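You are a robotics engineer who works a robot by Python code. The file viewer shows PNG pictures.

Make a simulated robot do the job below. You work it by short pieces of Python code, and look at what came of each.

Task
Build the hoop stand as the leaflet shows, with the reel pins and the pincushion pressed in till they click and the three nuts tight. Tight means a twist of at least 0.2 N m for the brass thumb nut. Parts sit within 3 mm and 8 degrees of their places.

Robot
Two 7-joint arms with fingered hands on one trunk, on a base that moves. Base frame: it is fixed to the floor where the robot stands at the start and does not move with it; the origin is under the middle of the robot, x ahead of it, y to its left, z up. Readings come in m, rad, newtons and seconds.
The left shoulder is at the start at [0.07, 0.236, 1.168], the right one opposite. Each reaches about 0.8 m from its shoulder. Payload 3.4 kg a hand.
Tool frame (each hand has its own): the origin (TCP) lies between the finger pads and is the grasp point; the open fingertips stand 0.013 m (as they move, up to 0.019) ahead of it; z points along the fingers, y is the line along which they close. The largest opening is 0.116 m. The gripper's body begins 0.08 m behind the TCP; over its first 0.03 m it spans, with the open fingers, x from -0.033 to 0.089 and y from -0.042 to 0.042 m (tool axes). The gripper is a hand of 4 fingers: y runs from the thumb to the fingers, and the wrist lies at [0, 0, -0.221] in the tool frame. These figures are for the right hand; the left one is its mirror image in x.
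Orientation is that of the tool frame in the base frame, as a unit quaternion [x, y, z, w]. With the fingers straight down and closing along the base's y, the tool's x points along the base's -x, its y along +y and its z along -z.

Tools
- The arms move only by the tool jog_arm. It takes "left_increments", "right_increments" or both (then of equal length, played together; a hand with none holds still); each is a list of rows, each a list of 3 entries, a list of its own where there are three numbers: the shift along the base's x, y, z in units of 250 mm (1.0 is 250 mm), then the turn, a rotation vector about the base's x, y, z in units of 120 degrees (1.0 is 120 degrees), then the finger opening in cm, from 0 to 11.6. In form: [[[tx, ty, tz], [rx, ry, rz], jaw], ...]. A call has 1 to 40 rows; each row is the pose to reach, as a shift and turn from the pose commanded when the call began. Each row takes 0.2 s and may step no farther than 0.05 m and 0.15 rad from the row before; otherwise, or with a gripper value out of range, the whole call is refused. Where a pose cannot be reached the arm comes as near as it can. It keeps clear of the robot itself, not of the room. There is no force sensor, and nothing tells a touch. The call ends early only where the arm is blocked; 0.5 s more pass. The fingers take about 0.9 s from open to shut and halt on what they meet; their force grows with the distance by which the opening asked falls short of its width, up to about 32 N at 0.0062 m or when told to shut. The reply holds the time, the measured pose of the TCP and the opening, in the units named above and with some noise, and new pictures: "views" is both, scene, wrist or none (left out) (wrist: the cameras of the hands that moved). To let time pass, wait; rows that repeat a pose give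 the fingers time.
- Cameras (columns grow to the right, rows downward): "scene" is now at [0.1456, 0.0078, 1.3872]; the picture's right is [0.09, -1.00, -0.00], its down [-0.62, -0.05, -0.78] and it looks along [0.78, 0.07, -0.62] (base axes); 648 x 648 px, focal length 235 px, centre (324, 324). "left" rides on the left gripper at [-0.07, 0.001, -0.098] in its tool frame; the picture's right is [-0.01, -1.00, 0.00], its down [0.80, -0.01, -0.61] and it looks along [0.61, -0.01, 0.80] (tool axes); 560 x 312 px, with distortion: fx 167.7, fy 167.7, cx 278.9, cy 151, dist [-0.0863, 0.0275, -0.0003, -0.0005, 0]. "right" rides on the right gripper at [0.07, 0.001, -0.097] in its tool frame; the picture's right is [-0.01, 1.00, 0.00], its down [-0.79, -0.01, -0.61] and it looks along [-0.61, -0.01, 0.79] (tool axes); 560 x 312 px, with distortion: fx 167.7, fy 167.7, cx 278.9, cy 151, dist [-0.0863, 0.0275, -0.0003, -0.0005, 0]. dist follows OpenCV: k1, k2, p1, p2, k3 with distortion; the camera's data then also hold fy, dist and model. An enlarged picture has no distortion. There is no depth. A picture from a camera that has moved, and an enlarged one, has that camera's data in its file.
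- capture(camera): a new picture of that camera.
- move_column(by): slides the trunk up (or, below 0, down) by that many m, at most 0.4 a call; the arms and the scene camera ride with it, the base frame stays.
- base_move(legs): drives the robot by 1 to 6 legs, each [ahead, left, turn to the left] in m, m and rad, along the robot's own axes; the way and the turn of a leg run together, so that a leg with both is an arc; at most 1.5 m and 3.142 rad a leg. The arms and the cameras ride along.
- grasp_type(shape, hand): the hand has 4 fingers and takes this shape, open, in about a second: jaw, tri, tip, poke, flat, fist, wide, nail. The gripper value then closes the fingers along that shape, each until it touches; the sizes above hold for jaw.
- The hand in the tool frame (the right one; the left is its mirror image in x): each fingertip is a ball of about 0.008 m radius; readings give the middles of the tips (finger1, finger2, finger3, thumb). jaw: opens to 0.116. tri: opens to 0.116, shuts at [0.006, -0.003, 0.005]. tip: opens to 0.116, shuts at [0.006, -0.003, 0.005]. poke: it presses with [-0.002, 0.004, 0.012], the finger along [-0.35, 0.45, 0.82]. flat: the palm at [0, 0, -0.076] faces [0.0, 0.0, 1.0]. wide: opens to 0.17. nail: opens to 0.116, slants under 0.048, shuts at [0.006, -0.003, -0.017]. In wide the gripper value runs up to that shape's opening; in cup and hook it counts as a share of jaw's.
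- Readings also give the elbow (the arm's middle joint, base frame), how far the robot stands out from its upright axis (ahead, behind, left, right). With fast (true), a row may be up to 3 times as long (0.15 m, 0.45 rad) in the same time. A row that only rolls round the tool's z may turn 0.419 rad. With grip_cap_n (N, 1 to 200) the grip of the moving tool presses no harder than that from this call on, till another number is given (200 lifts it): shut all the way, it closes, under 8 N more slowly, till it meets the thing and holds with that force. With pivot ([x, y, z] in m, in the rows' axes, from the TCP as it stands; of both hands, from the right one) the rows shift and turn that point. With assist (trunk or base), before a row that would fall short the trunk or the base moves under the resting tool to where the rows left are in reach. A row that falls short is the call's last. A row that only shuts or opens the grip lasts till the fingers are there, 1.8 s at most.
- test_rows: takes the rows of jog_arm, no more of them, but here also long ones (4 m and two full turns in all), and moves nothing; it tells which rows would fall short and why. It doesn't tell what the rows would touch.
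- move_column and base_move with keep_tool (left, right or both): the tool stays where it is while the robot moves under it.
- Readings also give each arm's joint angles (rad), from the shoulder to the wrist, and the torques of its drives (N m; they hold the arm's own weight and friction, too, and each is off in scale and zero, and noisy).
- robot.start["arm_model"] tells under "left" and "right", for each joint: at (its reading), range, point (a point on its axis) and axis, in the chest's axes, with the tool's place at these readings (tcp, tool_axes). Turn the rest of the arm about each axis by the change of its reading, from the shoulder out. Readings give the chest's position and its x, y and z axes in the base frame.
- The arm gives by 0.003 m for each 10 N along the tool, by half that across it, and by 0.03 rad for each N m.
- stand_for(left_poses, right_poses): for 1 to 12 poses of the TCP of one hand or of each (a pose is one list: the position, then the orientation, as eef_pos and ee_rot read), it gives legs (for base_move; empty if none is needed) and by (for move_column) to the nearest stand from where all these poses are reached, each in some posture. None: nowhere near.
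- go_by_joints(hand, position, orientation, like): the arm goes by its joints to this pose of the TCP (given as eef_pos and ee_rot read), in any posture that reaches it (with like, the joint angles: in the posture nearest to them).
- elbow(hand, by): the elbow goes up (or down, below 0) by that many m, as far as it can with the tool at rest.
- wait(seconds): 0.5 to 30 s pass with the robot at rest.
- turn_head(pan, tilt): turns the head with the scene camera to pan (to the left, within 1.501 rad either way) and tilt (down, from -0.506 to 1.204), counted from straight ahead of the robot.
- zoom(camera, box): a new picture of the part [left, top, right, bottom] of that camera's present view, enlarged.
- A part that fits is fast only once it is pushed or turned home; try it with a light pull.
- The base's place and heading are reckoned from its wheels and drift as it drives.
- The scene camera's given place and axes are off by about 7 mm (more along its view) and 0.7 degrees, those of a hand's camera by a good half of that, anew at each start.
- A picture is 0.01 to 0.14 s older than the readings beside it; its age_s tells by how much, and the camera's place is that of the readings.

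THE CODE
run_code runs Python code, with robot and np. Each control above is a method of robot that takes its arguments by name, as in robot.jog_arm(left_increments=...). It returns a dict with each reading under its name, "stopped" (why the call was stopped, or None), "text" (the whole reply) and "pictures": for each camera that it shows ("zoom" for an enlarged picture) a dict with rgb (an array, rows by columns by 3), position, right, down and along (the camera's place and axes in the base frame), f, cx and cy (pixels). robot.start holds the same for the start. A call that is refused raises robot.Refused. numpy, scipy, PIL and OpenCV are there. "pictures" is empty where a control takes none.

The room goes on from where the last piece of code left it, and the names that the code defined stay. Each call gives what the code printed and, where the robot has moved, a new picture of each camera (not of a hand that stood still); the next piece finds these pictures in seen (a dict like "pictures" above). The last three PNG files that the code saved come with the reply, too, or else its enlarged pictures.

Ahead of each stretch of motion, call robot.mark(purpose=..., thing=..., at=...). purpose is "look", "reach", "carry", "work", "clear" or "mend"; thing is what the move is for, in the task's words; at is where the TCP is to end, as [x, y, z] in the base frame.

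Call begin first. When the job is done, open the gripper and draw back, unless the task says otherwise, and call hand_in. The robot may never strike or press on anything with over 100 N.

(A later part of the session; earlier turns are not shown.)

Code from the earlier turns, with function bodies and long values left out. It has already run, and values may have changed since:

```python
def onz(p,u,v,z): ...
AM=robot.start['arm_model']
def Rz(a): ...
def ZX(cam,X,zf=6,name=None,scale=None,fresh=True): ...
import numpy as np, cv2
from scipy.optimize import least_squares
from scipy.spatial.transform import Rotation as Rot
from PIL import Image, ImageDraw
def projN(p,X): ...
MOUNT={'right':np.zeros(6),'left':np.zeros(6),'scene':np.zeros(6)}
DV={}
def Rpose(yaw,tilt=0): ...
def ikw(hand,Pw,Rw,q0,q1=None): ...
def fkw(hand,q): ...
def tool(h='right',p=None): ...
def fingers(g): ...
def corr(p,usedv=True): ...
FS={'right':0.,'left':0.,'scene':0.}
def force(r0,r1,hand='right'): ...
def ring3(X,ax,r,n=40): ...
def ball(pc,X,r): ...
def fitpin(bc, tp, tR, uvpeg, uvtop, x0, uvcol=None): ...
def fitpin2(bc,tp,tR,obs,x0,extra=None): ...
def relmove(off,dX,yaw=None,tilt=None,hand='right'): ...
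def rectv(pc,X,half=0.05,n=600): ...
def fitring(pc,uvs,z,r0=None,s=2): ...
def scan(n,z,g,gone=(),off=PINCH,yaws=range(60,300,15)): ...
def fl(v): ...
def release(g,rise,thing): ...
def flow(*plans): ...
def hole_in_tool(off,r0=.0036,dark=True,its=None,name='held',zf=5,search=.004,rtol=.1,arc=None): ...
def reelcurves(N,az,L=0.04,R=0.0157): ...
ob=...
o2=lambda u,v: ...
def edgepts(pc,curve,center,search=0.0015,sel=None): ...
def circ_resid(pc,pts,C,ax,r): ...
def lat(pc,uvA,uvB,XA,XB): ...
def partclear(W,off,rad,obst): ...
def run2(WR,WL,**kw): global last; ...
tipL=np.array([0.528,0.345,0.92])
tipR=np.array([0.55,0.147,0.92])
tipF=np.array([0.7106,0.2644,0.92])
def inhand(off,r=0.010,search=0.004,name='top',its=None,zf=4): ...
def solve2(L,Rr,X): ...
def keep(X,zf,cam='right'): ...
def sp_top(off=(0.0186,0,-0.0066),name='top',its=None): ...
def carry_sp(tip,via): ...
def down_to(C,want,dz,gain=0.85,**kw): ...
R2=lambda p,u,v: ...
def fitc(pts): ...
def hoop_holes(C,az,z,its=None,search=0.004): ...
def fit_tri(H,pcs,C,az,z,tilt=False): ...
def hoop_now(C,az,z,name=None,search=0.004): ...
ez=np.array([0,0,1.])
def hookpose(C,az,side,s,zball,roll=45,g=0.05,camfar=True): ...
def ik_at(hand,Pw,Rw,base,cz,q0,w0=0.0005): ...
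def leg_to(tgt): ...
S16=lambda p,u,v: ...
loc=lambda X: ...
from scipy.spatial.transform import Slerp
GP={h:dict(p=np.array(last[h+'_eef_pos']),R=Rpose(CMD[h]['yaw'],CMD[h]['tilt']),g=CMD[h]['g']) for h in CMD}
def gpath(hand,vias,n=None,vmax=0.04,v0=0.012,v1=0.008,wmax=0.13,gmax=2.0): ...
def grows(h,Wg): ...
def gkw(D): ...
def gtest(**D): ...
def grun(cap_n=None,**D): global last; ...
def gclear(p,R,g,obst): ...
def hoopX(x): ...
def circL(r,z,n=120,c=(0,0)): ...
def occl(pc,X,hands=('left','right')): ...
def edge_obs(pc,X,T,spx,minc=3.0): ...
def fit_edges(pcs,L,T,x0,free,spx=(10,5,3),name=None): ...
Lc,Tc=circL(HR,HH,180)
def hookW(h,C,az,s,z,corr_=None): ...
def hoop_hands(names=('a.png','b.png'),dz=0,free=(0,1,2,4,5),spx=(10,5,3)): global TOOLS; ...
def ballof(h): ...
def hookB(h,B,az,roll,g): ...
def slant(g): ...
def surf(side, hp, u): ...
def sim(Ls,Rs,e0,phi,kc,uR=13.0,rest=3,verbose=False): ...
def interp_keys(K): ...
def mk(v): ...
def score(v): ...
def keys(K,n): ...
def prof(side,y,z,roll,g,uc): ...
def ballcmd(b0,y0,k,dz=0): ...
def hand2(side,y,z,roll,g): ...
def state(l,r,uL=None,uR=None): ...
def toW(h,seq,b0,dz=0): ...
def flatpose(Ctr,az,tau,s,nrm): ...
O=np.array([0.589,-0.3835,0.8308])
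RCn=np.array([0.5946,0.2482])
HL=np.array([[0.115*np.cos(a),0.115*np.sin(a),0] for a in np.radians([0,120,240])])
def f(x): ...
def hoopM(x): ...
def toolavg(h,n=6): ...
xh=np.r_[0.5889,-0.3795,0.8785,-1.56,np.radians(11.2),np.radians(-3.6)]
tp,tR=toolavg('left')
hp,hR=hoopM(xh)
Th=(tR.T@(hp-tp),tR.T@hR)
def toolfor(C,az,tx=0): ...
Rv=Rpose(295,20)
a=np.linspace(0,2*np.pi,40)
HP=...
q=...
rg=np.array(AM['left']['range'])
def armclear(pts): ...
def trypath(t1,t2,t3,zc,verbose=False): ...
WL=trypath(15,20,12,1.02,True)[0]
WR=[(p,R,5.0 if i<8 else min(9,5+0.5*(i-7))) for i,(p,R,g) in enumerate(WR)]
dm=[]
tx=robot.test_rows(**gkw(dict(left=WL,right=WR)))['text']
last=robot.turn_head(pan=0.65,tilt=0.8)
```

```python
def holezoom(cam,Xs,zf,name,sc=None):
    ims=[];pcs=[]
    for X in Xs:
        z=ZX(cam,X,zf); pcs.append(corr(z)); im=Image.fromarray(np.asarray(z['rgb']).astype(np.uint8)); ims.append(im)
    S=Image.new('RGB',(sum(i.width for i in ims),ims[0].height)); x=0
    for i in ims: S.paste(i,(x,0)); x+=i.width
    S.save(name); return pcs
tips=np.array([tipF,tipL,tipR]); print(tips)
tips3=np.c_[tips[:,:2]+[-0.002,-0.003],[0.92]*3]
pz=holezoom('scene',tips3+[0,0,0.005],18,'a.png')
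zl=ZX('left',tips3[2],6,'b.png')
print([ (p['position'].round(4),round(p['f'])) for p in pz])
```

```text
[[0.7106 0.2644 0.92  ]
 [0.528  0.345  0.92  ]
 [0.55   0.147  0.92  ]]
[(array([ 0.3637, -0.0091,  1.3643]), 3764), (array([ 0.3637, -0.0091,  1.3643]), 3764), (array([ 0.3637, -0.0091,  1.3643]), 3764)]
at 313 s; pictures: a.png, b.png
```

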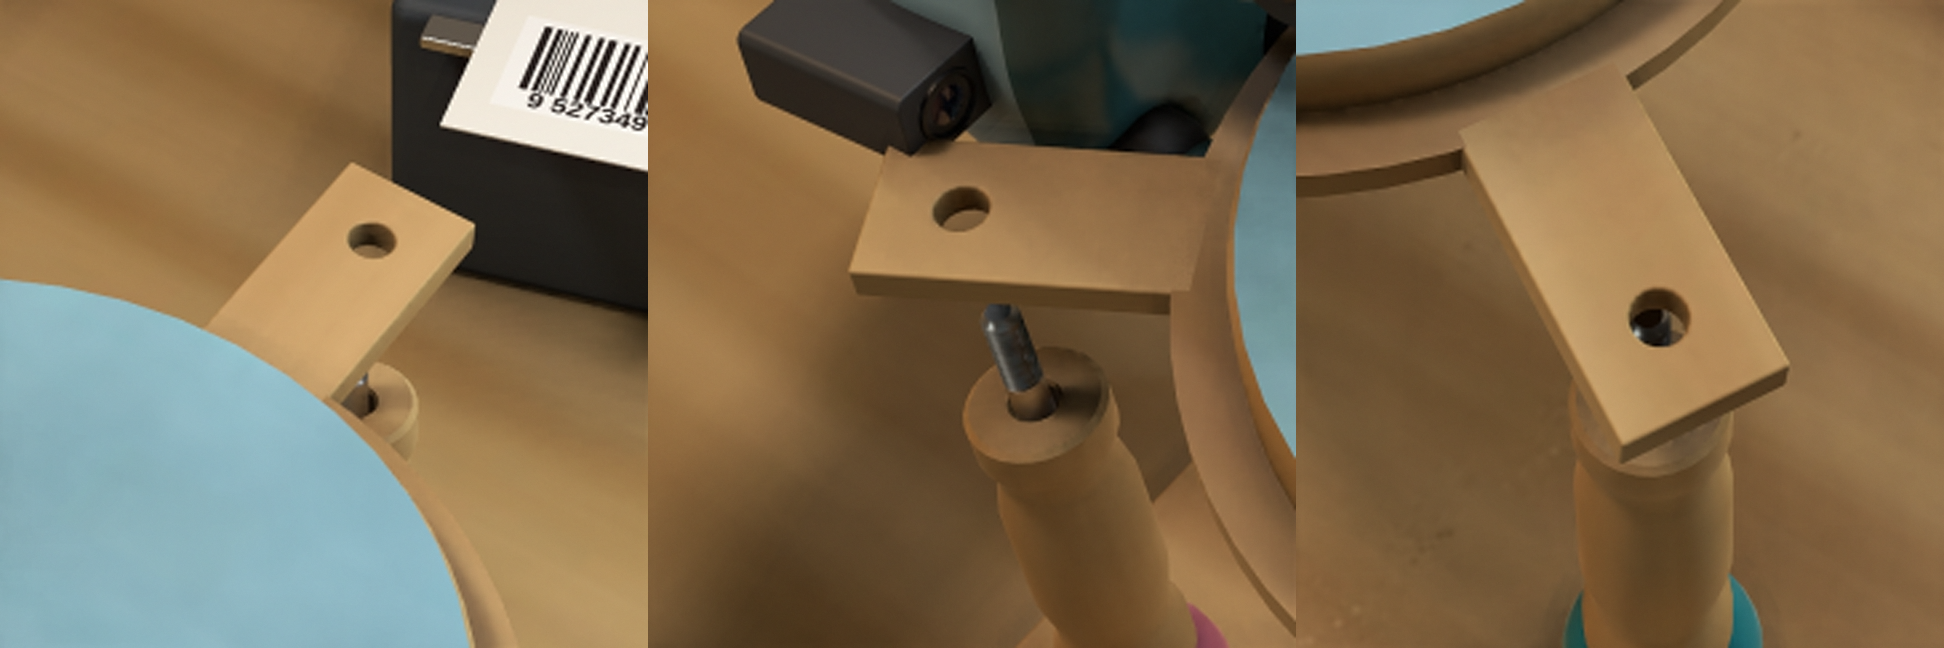

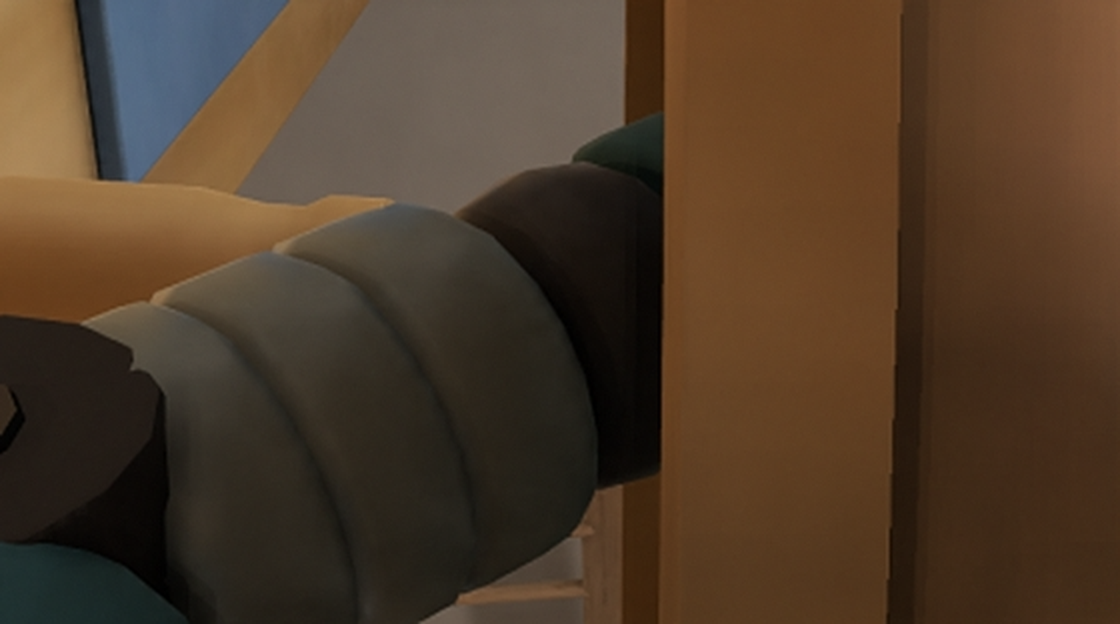

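```python
uvH=np.array([(372,240),(314,209),(363,317)],float)
def corners(k,r=0.128,w=0.012):
    a=np.radians(120*k); u=np.array([np.cos(a),np.sin(a),0]); v=np.array([-u[1],u[0],0]); return np.array([u*r+v*w,u*r-v*w])
uvC=[np.array([(352,162),(475,225)]),np.array([(201,272),(239,148)]),np.array([(492,364),(324,443)])]
x0=np.r_[RCn,0.945,6.1,0,0]
def f(x): return np.concatenate([(projN(pz[k],hoopX(x)(HL[k:k+1]))-uvH[k]).ravel() for k in range(3)])
s=least_squares(f,x0,x_scale=[.001,.001,.001,.5,.01,.01]); print('holes',s.x[:4],np.degrees(s.x[4:]))
for k in range(3): print(projN(pz[k],hoopX(s.x)(corners(k))).round(0),uvC[k].tolist())
ps=corr(ZX('scene',[*RCn,0.945],5))
xs,n,r_=fit_edges([ps],Lc,Tc,x0,(0,1,2,4,5),spx=(20,10,5,3),name='c.png'); print('cloth',xs[:4],np.degrees(xs[4:]),n,r_)
tp,tR=toolavg('left'); print('kin',tp+tR@Th[0],np.degrees(Rot.from_matrix(tR@Th[1]).as_rotvec()))
print('L tip',onz(pz[1],352,314,0.92),'L spacer',onz(pz[1],385,403,0.897),'R tip',onz(pz[2],354,320,0.92),'F sp',onz(pz[0],362,402,0.897))
print(hoopX(s.x)(HL))
print(DV, FS, MOUNT)
```

```text
holes [0.5941 0.2432 0.9419 5.4863] [5.6586 0.0348]
[[351. 161.]
 [477. 223.]] [[352, 162], [475, 225]]
[[199. 273.]
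 [243. 135.]] [[201, 272], [239, 148]]
[[496. 364.]
 [326. 447.]] [[492, 364], [324, 443]]
cloth [0.5953 0.2445 0.9396 6.1   ] [5.6637 0.0277] 167 0.20471701799089653
kin [0.5938 0.2478 0.9443] [0.0935 0.1126 5.866 ]
L tip [0.5297 0.3421 0.92  ] L spacer [0.53   0.3429 0.897 ] R tip [0.5502 0.1438 0.92  ] F sp [0.7134 0.2603 0.897 ]
[[0.7086 0.2542 0.9429]
 [0.5273 0.3364 0.9511]
 [0.5464 0.1391 0.9316]]
{('scene', np.float64(0.338), np.float64(0.0377), np.float64(1.3634), np.float64(0.5737), np.float64(-0.0951), np.float64(-0.8135)): array([ 0.,  0., -0.,  0., -0.,  0.]), ('right', np.float64(0.5648), np.float64(-0.002), np.float64(1.215), np.float64(0.5284), np.float64(0.2937), np.float64(-0.7966)): array([ 0.0004,  0.0002,  0.0007,  0.0004, -0.0002,  0.0007]), ('left', np.float64(0.6334), np.float64(0.4857), np.float64(1.111), np.float64(-0.5263), np.float64(-0.3056), np.float64(-0.7935)): array([-0.0001, -0.    , -0.0001,  0.    ,  0.    , -0.    ]), ('right', np.float64(0.8109), np.float64(-0.3546), np.float64(1.0167), np.float64(0.0081), np.float64(0.6085), np.float64(-0.7935)): array([-0.0003, -0.    ,  0.    , -0.0003, -0.0002, -0.0002]), ('scene', np.float64(0.3381), np.float64(0.0368), np.float64(1.3618), np.float64(0.5736), np.float64(-0.0946), np.float64(-0.8136)): array([-0., -0., -0., -0.,  0., -0.]), ('left', np.float64(0.5102), np.float64(0.5994), np.float64(0.9996), np.float64(0.1716), np.float64(-0.9382), np.float64(-0.3006)): array([-0.0002,  0.0003,  0.0002, -0.0001,  0.    ,  0.0001]), ('right', np.float64(0.8631), np.float64(-0.2753), np.float64(0.9807), np.float64(-0.6052), np.float64(-0.0837), np.float64(-0.7917)): array([-0.    ,  0.0002, -0.0003,  0.    , -0.    , -0.0004]), ('right', np.float64(0.5367), np.float64(0.2799), np.float64(0.9623), np.float64(-0.6039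), np.float64(-0.0586), np.float64(-0.7949)): array([ 0.    , -0.0005, -0.0003, -0.0001, -0.    ,  0.    ]), ('left', np.float64(0.5088), np.float64(0.6024), np.float64(0.9997), np.float64(0.1726), np.float64(-0.9386), np.float64(-0.2985)): array([ 0.0002, -0.0002, -0.0002,  0.0001, -0.0001, -0.0001])} {'right': np.float64(2.3048719478608466e-08), 'left': np.float64(-2.328010480595621e-08), 'scene': np.float64(1.0593440291639562e-08)} {'right': array([ 0.0035, -0.0004,  0.0034,  0.0063,  0.0057,  0.0042]), 'left': array([-0.0019, -0.0003, -0.0016, -0.0032, -0.0064,  0.0013]), 'scene': array([-0.0001,  0.0028,  0.008 , -0.0019, -0.0037,  0.0043])}
at 313 s; pictures: c.png
```

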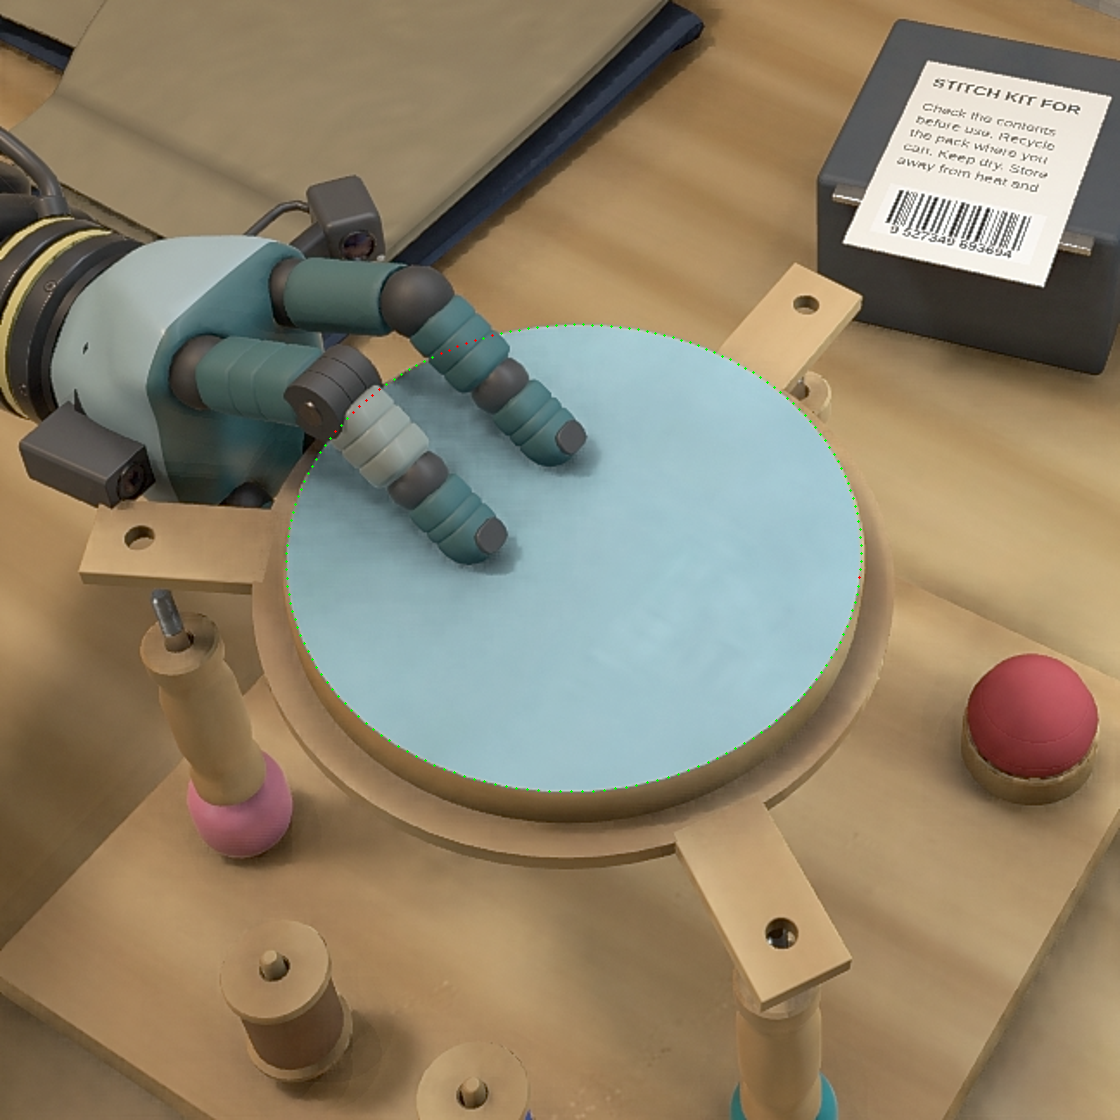

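```python
def boxfit(uv_top,uv_bot):
    def f(v): return np.r_[(projN(pz[1],(tp+tR@np.array([v[0],-v[2],v[1]]))[None])-uv_top).ravel(),(projN(pz[1],(tp+tR@np.array([v[0],v[2],v[1]]))[None])-uv_bot).ravel()]
    s=least_squares(f,[0.05,-0.11,0.01],x_scale=0.001); return s.x.round(4),s.fun.round(1)
print(boxfit([900-648,103],[915-648,155]),boxfit([972-648,38],[993-648,103]),boxfit([738-648,38],[756-648,97]))
xh=s.x.copy(); hp,hR=hoopM(xh); Th=(tR.T@(hp-tp),tR.T@hR)
print('hole L in tool',(Th[0]+Th[1]@HL[1]).round(4),'corners',(Th[0]+corners(1)@Th[1].T).round(4))
RCn=np.array([0.5972,0.2490]); AZ=5.9
fin=toolfor([*RCn,0.904],AZ); print(fin['p'],'wrist',fin['p']+fin['R']@[0,0,-0.221])
for z in (0.897,0.88,0.86): print(z,(fin['R'].T@(np.array([0.5298,0.3423,z])-fin['p'])).round(4))
W=gpath('left',[toolfor([*RCn,0.932],AZ),fin,dict(d=-fin['R'][:,2]*0.11)]); gtest(left=W)
```

```text
(array([ 0.0479, -0.0941,  0.0053]), array([-0.3,  0.1,  0.3, -0.1])) (array([ 0.0336, -0.0929,  0.0067]), array([ 1.3, -0.4, -1.3,  0.4])) (array([ 0.0495, -0.1231,  0.0059]), array([-0.9,  0.3,  0.9, -0.3]))
hole L in tool [ 0.0532  0.0048 -0.0806] corners [[ 0.0697  0.0056 -0.0869]
 [ 0.0484  0.0024 -0.0975]]
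[0.5957 0.272  0.9132] wrist [0.5593 0.4886 0.8879]
0.897 [ 0.0525  0.0117 -0.0815]
0.88 [ 0.051   0.0285 -0.0835]
0.86 [ 0.0492  0.0483 -0.0858]
left hand would fall short: row 7 (row 7: joint 6 at its end (1 is at the shoulder); short by 0.009 m and 0.0 rad; the last pose is in reach with the trunk moved by -0.1 m; with assist the robot looks for a place from which the rows are in reach)
left fingertips at the last pose, as now bent (base frame): [[0.595, 0.383, 0.896], [0.557, 0.374, 0.897], [0.558, 0.376, 0.909], [0.595, 0.381, 0.909]]
at 313 s; pictures: scene
```

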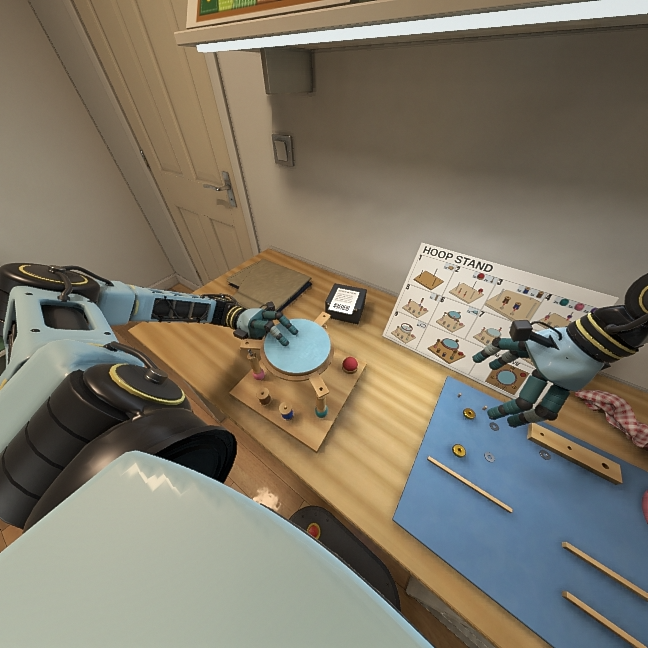

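```python
def hoopmove(xnow,xwant,gain=1.0):
    hp,hR=hoopM(xnow); xw=np.array(xnow)+gain*(np.array(xwant)-np.array(xnow)); wp,wR=hoopM(xw); M=wR@hR.T
    return dict(p=wp+M@(GP['left']['p']-hp),R=M@GP['left']['R'])
def holefit(x0,name='a.png',cam='scene'):
    X=hoopX(x0)(HL); pz=holezoom(cam,X-[0,0,0.008],16,name); x=np.array(x0,float)
    a=np.linspace(0,2*np.pi,40,endpoint=False)
    return pz
v=hoopmove(xh,np.r_[RCn,0.932,AZ,0,0]); W=gpath('left',[v],n=5,v0=0.004,v1=0.003,vmax=0.006)
robot.mark(purpose='carry',thing='hoop',at=[float(c) for c in v['p']])
grun(left=W)
print(last['left_fingertips'])
xg=np.r_[RCn,0.932,AZ,0,0]
pz=holefit(xg)
ps=corr(ZX('scene',[*RCn,0.945],5))
xs,n,r_=fit_edges([ps],Lc,Tc,xg,(0,1,2,4,5),spx=(20,10,5,3)); print('cloth',xs[:4],np.degrees(xs[4:]),n,r_)
print([projN(pz[k],hoopX(xg)(HL[k:k+1])).round(0) for k in range(3)])
```

```text
t=314.7 left cmd=[0.5964 0.2726 0.9419] err mm=[-0.7  0.2  1.8] mrad=[-4.  2. -4.] w=0.0138 q=[0.431, 1.496, -1.19, 1.443, 0.175, 1.59, -2.248] elbow=[0.3368, 0.4415, 1.1259] tq=[4.0, 10.17, 5.0, 0.13, 0.73, 0.8, -0.11]
[[-0.0184, 0.0029, -0.0009], [0.0197, 0.006, 0.0005], [0.019, -0.0058, 0.0009], [-0.0178, -0.0103, 0.0022]]
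cloth [0.5978 0.25   0.9312 5.9   ] [-0.1875  0.041 ] 173 0.18829577914721224
[array([[336., 266.]]), array([[311., 275.]]), array([[341., 281.]])]
at 315 s; pictures: scene, left, a.png
```

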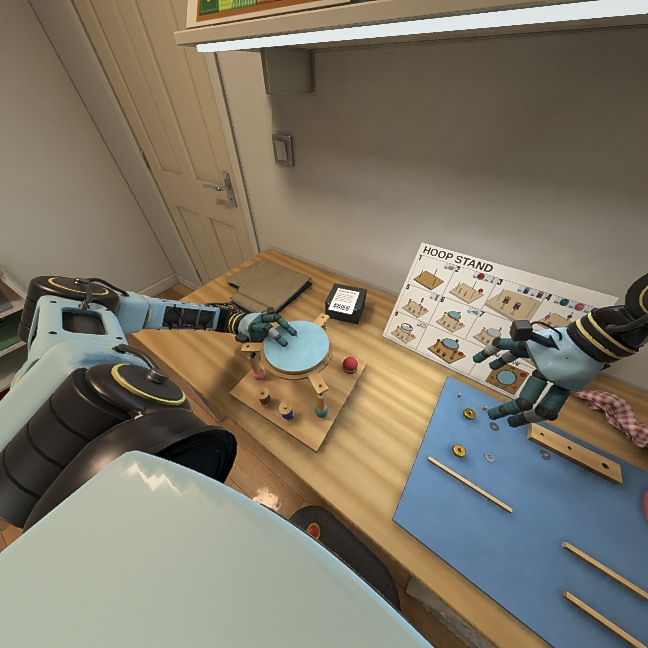

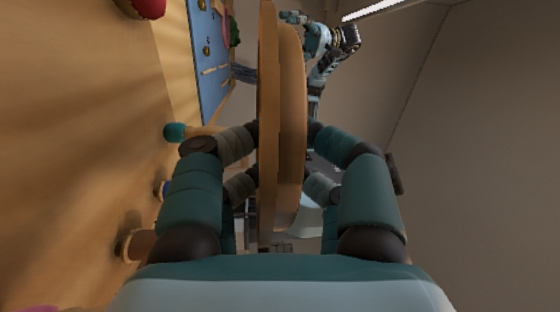

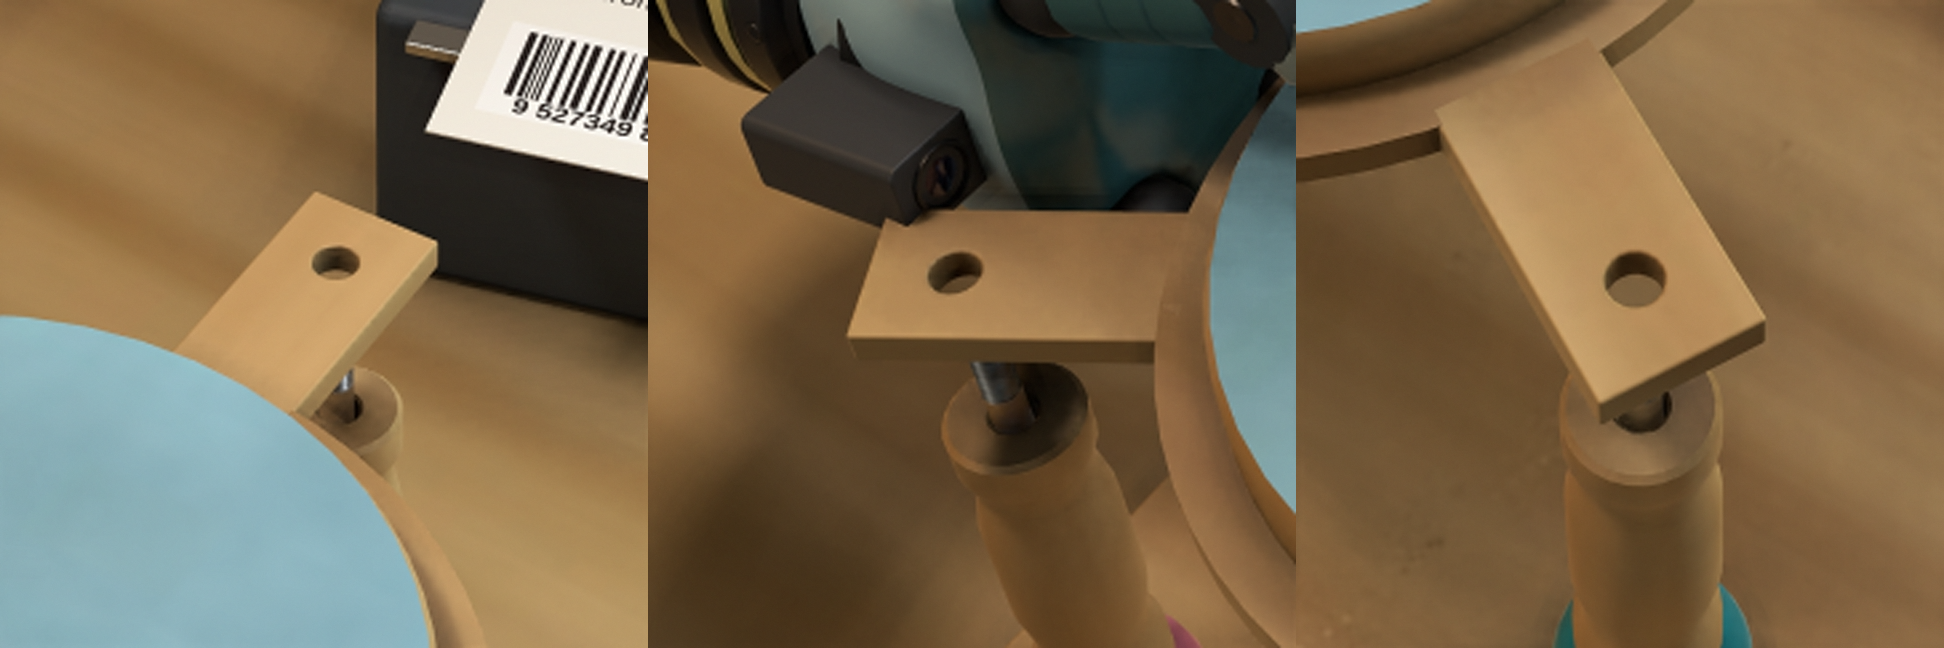

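```python
uvH=np.array([(336,263),(308,273),(339,279)],float)
def f(x): return np.concatenate([(projN(pz[k],hoopX(x)(HL[k:k+1]))-uvH[k]).ravel() for k in range(3)])
s=least_squares(f,xg,x_scale=[.001,.001,.001,.5,.01,.01]); xh=s.x; print('holes',s.x[:4],np.degrees(s.x[4:]))
def plumb(pz,Hs,name,zs=(0.897,0.905,0.912)):
    ims=[]
    for pc,H in zip(pz,Hs):
        im=Image.fromarray(np.asarray(pc['rgb']).astype(np.uint8)).point(lambda v:int(255*(v/255)**0.7)); c=projN(pc,np.array([[H[0],H[1],0.912]]))[0]
        l,t=int(c[0]-110),int(c[1]-130); im=im.crop((l,t,l+220,t+260)).resize((660,780),Image.BICUBIC); D=ImageDraw.Draw(im)
        def pts(X,col):
            for u,v in (projN(pc,X)-[l,t])*3: D.ellipse([u-1.2,v-1.2,u+1.2,v+1.2],fill=col)
        pts(ring3(H,ez,0.004,24),(0,255,0))
        pts(ring3(np.array([H[0],H[1],0.897]),ez,0.003,24),(255,255,0)); pts(ring3(np.array([H[0],H[1],0.897]),ez,0.0105,48),(255,0,0))
        w=H-pc['position']; n=np.array([-w[1],w[0],0]); n/=np.linalg.norm(n)
        for sg in (1,-1): pts(np.array([[H[0],H[1],z] for z in np.arange(0.897,0.92,0.001)])+sg*0.003*n,(0,255,255))
        ims.append(im)
    S=Image.new('RGB',(660*len(ims),780))
    for i,im in enumerate(ims): S.paste(im,(660*i,0))
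    S.save(name)
plumb(pz,hoopX(xh)(HL),'a.png')
```

```text
holes [0.5967 0.2488 0.9332 5.8534] [-0.1284  0.0184]
at 315 s; pictures: a.png
```

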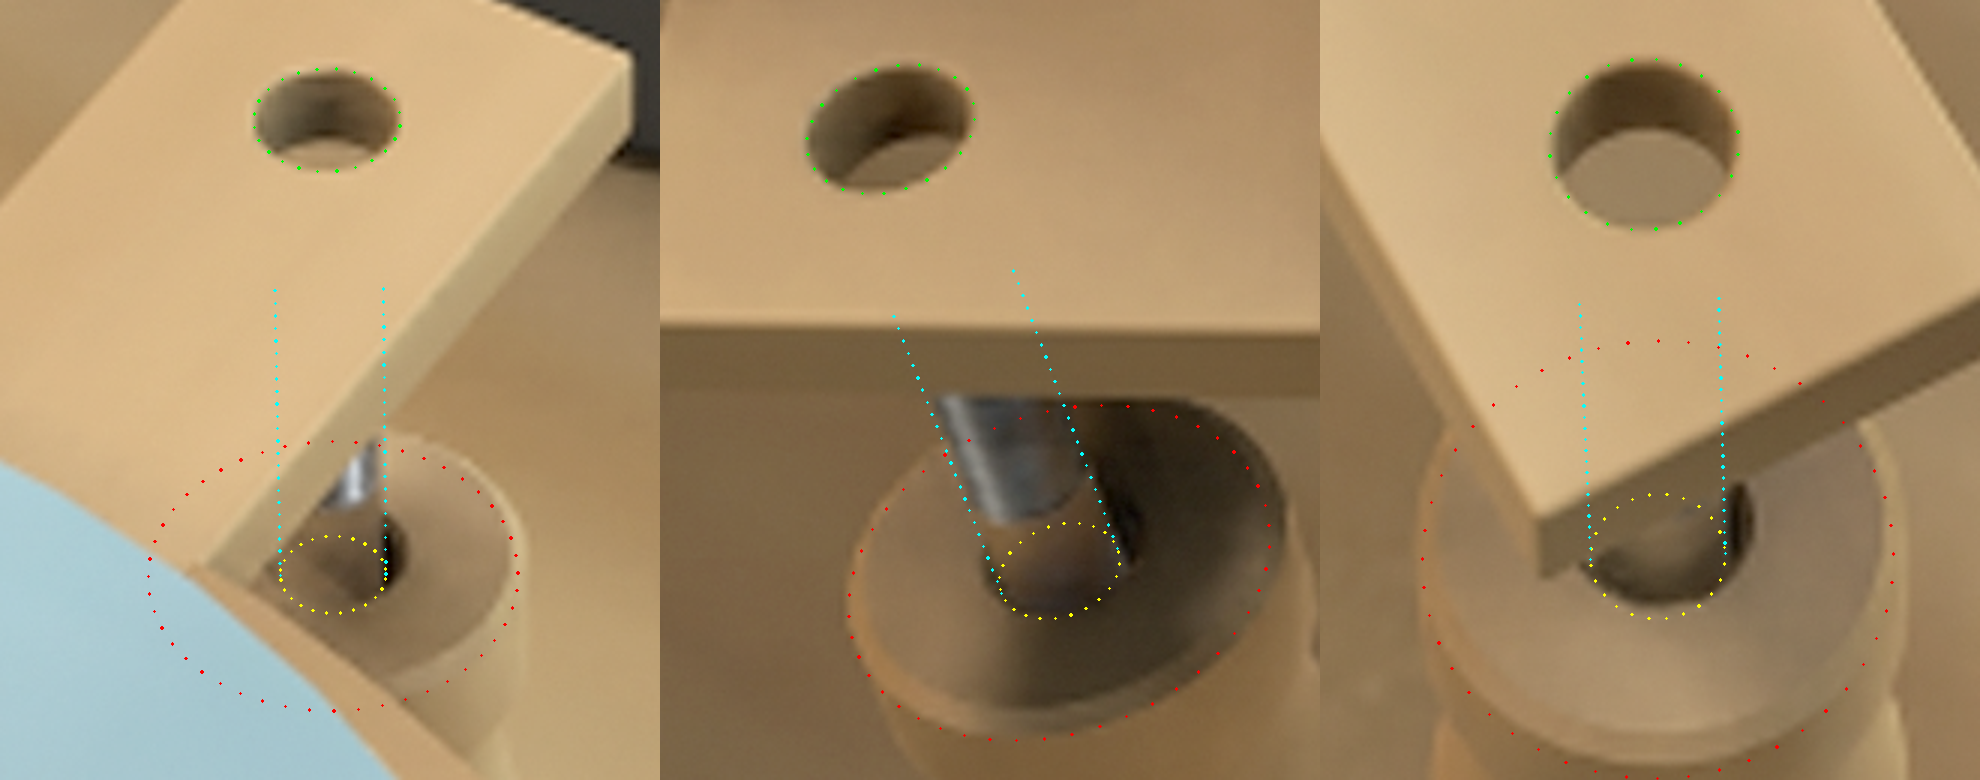

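```python
v=hoopmove(xh,np.r_[0.5972,0.2492,0.9192,5.85,0,0]); W=gpath('left',[dict(p=np.r_[v['p'][:2],GP['left']['p'][2]-0.003],R=v['R'],blend=0.002),v],n=5,v0=0.003,v1=0.003,vmax=0.004)
robot.mark(purpose='carry',thing='hoop',at=[float(c) for c in v['p']])
r0=last; grun(left=W); print(force(r0,last,'left'),last['left_fingertips'])
xg=np.r_[0.5972,0.2492,0.9192,5.85,0,0]
pz=holefit(xg)
ps=corr(ZX('scene',[*RCn,0.93],5))
xs,n,r_=fit_edges([ps],Lc,Tc,xg,(0,1,2,4,5),spx=(20,10,5,3)); print('cloth',xs[:4],np.degrees(xs[4:]),n,r_)
print([projN(pz[k],hoopX(xg)(HL[k:k+1])).round(0) for k in range(3)])
```

```text
t=316.1 left cmd=[0.5969 0.2729 0.9279] err mm=[-0.3 -0.1  1.2] mrad=[-5.  3. -3.] w=0.0138 q=[0.422, 1.454, -1.194, 1.396, 0.159, 1.6, -2.26] elbow=[0.345, 0.4393, 1.1171] tq=[4.34, 9.96, 5.33, -0.19, 0.73, 0.68, -0.16]
[ 0.5  0.2 -0.3] [[-0.0184, 0.0029, -0.0009], [0.0197, 0.006, 0.0005], [0.019, -0.0058, 0.0009], [-0.0178, -0.0103, 0.0022]]
cloth [0.5985 0.25   0.9175 5.85  ] [-0.353   0.0185] 165 0.1932053563207542
[array([[337., 268.]]), array([[312., 277.]]), array([[341., 282.]])]
at 316 s; pictures: scene, left, a.png
```

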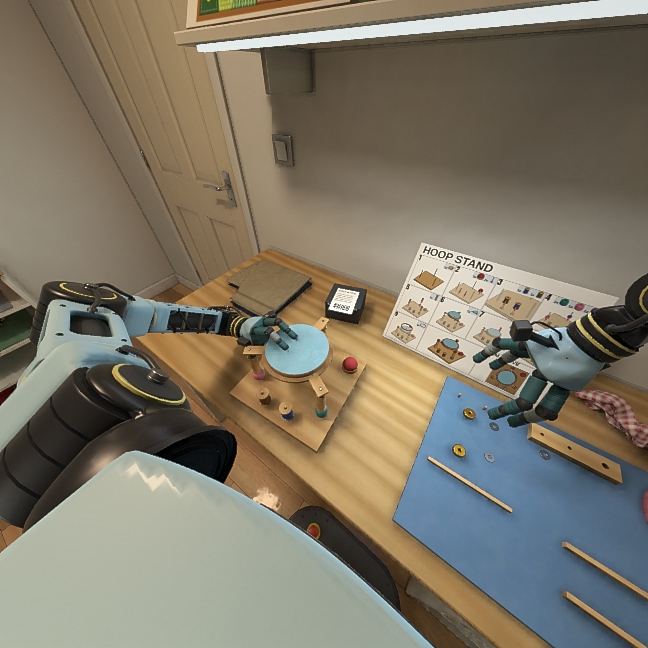

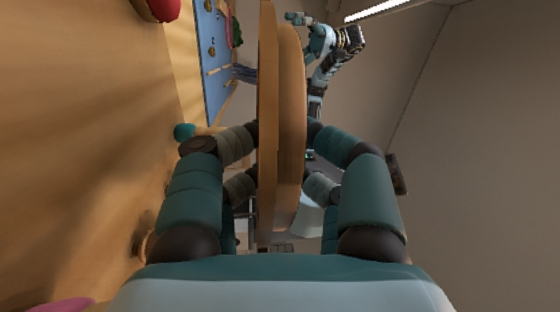

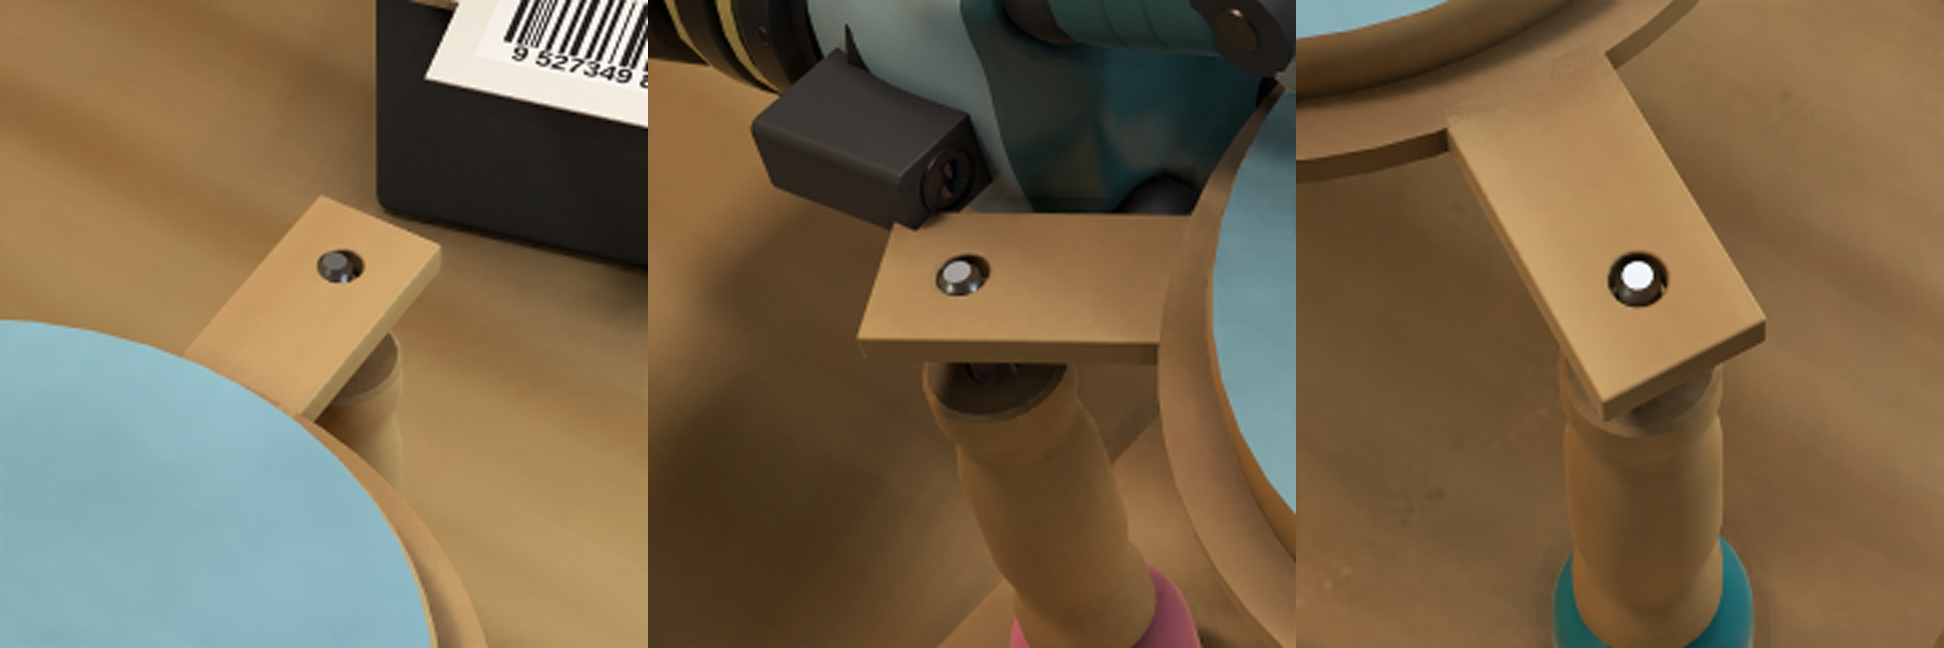

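```python
W=gpath('left',[dict(d=[-0.0005,0.0003,-0.0155])],n=4,v0=0.004,v1=0.003,vmax=0.005)
robot.mark(purpose='carry',thing='hoop',at=[float(c) for c in W[-1][0]])
r0=last; grun(left=W); print(force(r0,last,'left'),last['left_fingertips'])
xg=np.r_[0.5972,0.2492,0.9045,5.85,0,0]
pz=holefit(xg)
ps=corr(ZX('scene',[*RCn,0.92],5))
xs,n,r_=fit_edges([ps],Lc,Tc,xg,(0,1,2,4,5),spx=(20,10,5,3)); print('cloth',xs[:4],np.degrees(xs[4:]),n,r_)
print([projN(pz[k],hoopX(xg)(HL[k:k+1])).round(0) for k in range(3)])
pL=GP['left']['p']; u97=np.array([np.cos(np.radians(97.5)),np.sin(np.radians(97.5)),0])
_,Rside=flatpose(O,16,24,0,0)
Wout=gpath('left',[dict(p=pL+u97*0.10,blend=0.02),dict(p=np.array([0.585,0.44,0.975]),R=Rside)],v0=0.012)
Wout=[(p,R,4.6 if i<5 else min(10.6,4.6+1.5*(i-4))) for i,(p,R,g) in enumerate(Wout)]
print([(w[0].round(3),w[2]) for w in Wout]); gtest(left=Wout)
q=np.array(last['left_joint angles'])
for w in Wout: q,e=ikw('left',w[0],w[1],q)
print(q.round(2))
for t in np.linspace(0,1,5)[1:]:
    b=np.array(last['robot x, y, heading'])*(1-t)+t*np.array([0.23,0.01,0.52]); q,e,m,pts=ik_at('left',Wout[-1][0],Wout[-1][1],b,1.165,q); print(q.round(2),round(e,4),round(m,2),pts[3].round(3))
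cp=Wout[-1][0]+Rside@[-0.07,0,-0.098]; print('cam',cp,[(Rside.T@(t-cp)).round(3) for t in tips3])
```

```text
t=317.4 left cmd=[0.5964 0.2732 0.9124] err mm=[-1.2 -1.1  1.4] mrad=[-6.  2. -6.] w=0.0137 q=[0.412, 1.408, -1.199, 1.342, 0.145, 1.614, -2.276] elbow=[0.3493, 0.4365, 1.102] tq=[4.18, 10.15, 4.69, -0.1, 0.36, 0.48, -0.11]
[-0.5 -0.4 -1.6] [[-0.0184, 0.0029, -0.0009], [0.0197, 0.006, 0.0005], [0.019, -0.0058, 0.0009], [-0.0178, -0.0103, 0.0022]]
cloth [0.5978 0.2501 0.902  5.85  ] [-0.1     0.0709] 166 0.20333323278568205
[array([[337., 269.]]), array([[314., 278.]]), array([[341., 285.]])]
[(array([0.594, 0.288, 0.912]), 4.6), (array([0.591, 0.312, 0.912]), 4.6), (array([0.587, 0.343, 0.912]), 4.6), (array([0.584, 0.375, 0.917]), 4.6), (array([0.584, 0.391, 0.929]), 4.6), (array([0.584, 0.405, 0.943]), 6.1), (array([0.585, 0.42 , 0.956]), 7.6), (array([0.585, 0.432, 0.968]), 9.1), (array([0.585, 0.44 , 0.975]), 10.6)]
every row is in reach
left fingertips at the last pose, as now bent (base frame): [[0.601, 0.447, 0.973], [0.565, 0.436, 0.969], [0.566, 0.431, 0.98], [0.603, 0.439, 0.984]]
[ 0.57  1.69 -1.09  1.11 -0.18  1.7  -2.09]
[ 0.82  1.48 -1.08  1.14 -0.41  1.65 -1.89] 0.0 0.35 [0.284 0.471 1.141]
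[ 1.1   1.28 -1.28  1.14 -0.49  1.61 -1.8 ] 0.0 0.4 [0.268 0.489 1.126]
[ 1.29  1.06 -1.47  1.08 -0.48  1.57 -1.78] 0.0 0.44 [0.262 0.501 1.124]
[ 1.38  0.81 -1.58  0.98 -0.45  1.55 -1.78] 0.0 0.45 [0.26  0.505 1.126]
cam [0.6276 0.5454 1.0149] [array([ 0.   , -0.033,  0.308]), array([0.154, 0.019, 0.192]), array([ 0.187, -0.061,  0.371])]
at 317 s; pictures: scene, left, a.png
```

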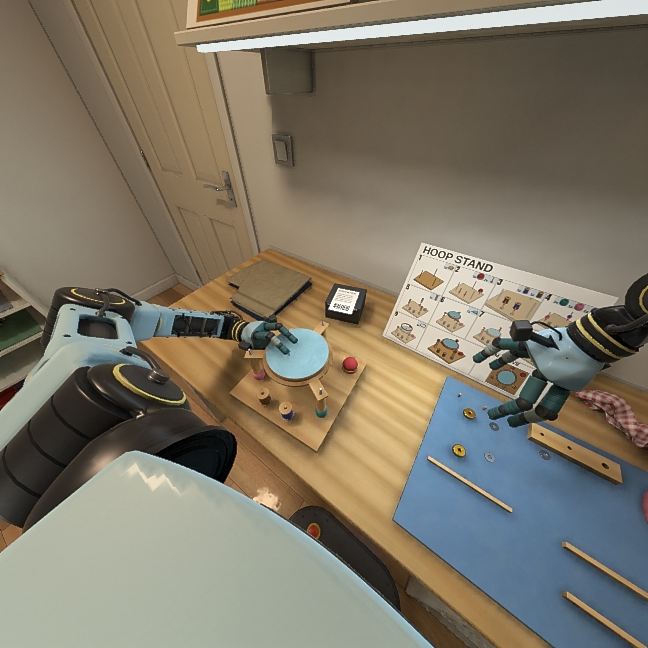

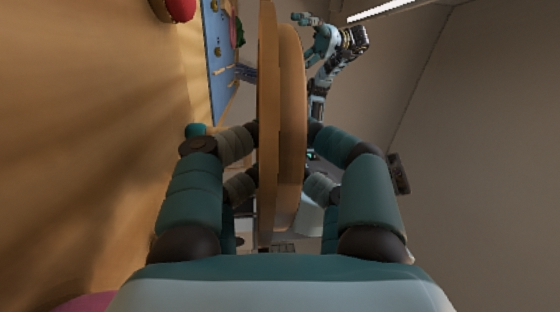

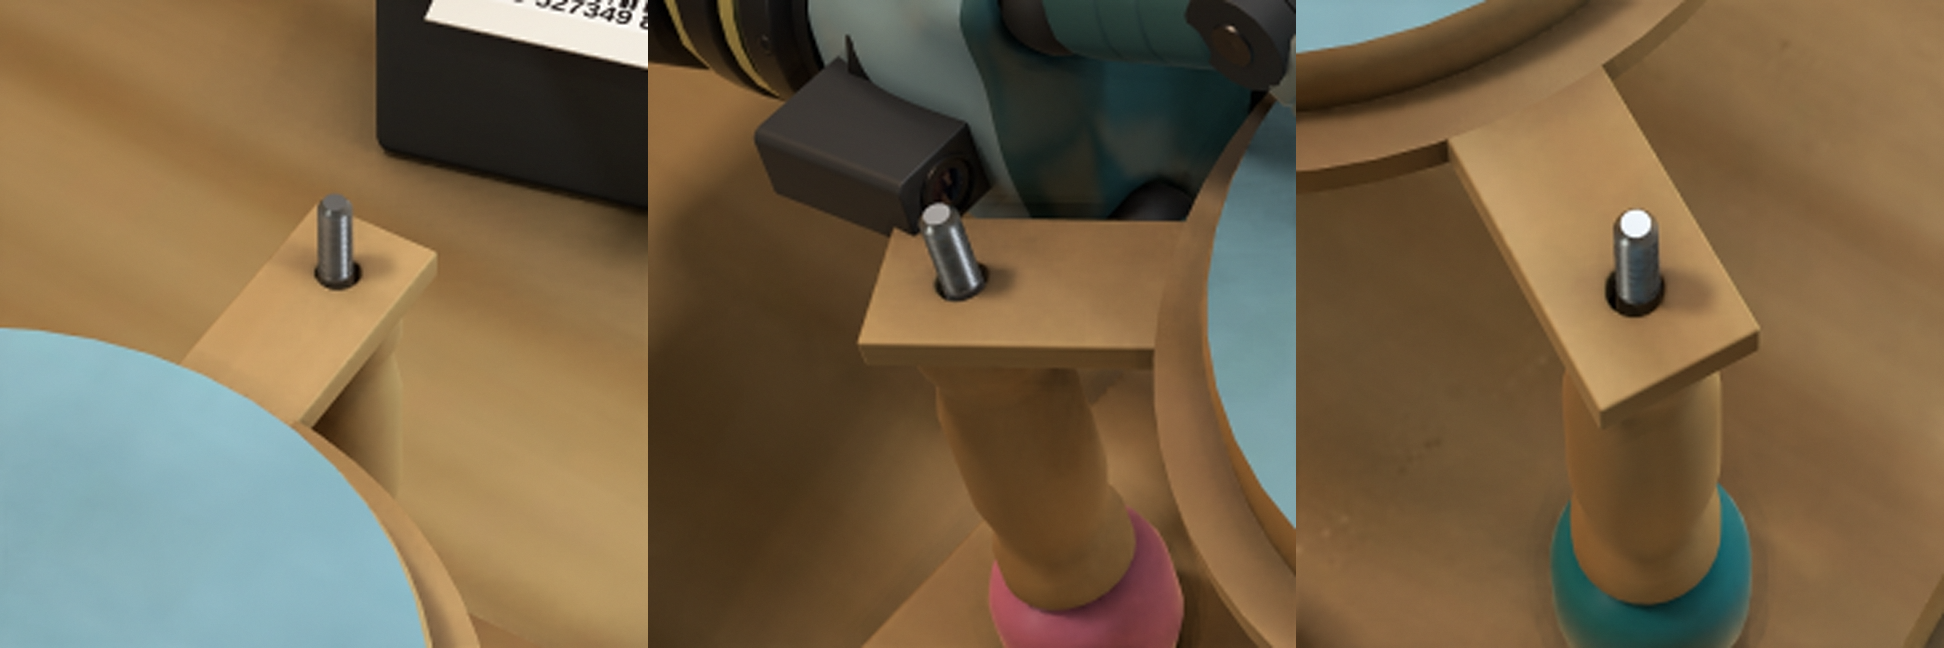

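```python
robot.mark(purpose='clear',thing='hoop',at=[float(c) for c in Wout[-1][0]])
c=GP['left']
grun(left=[(c['p'],c['R'],4.6)]+Wout)
pz=holefit(xg)
ps=corr(ZX('scene',[*RCn,0.92],5))
xs,n,r_=fit_edges([ps],Lc,Tc,xg,(0,1,2,4,5),spx=(20,10,5,3)); print('cloth',xs[:4],np.degrees(xs[4:]),n,r_)
zl=ZX('left',[*RCn,0.91],1.6,'b.png')
```

```text
t=321.4 left cmd=[0.585 0.44  0.975] err mm=[-1.1 -1.1 -0.5] mrad=[-2.  8. -0.] w=0.1072 q=[0.611, 1.695, -1.143, 1.117, -0.18, 1.691, -2.093] elbow=[0.3131, 0.4461, 1.1811] tq=[3.6, 11.64, 5.17, -1.49, 0.69, 0.39, -0.08]
cloth [0.598  0.2501 0.9017 5.85  ] [-0.0524  0.0293] 178 0.03472812765699135
at 321 s; pictures: scene, left, a.png, b.png
```

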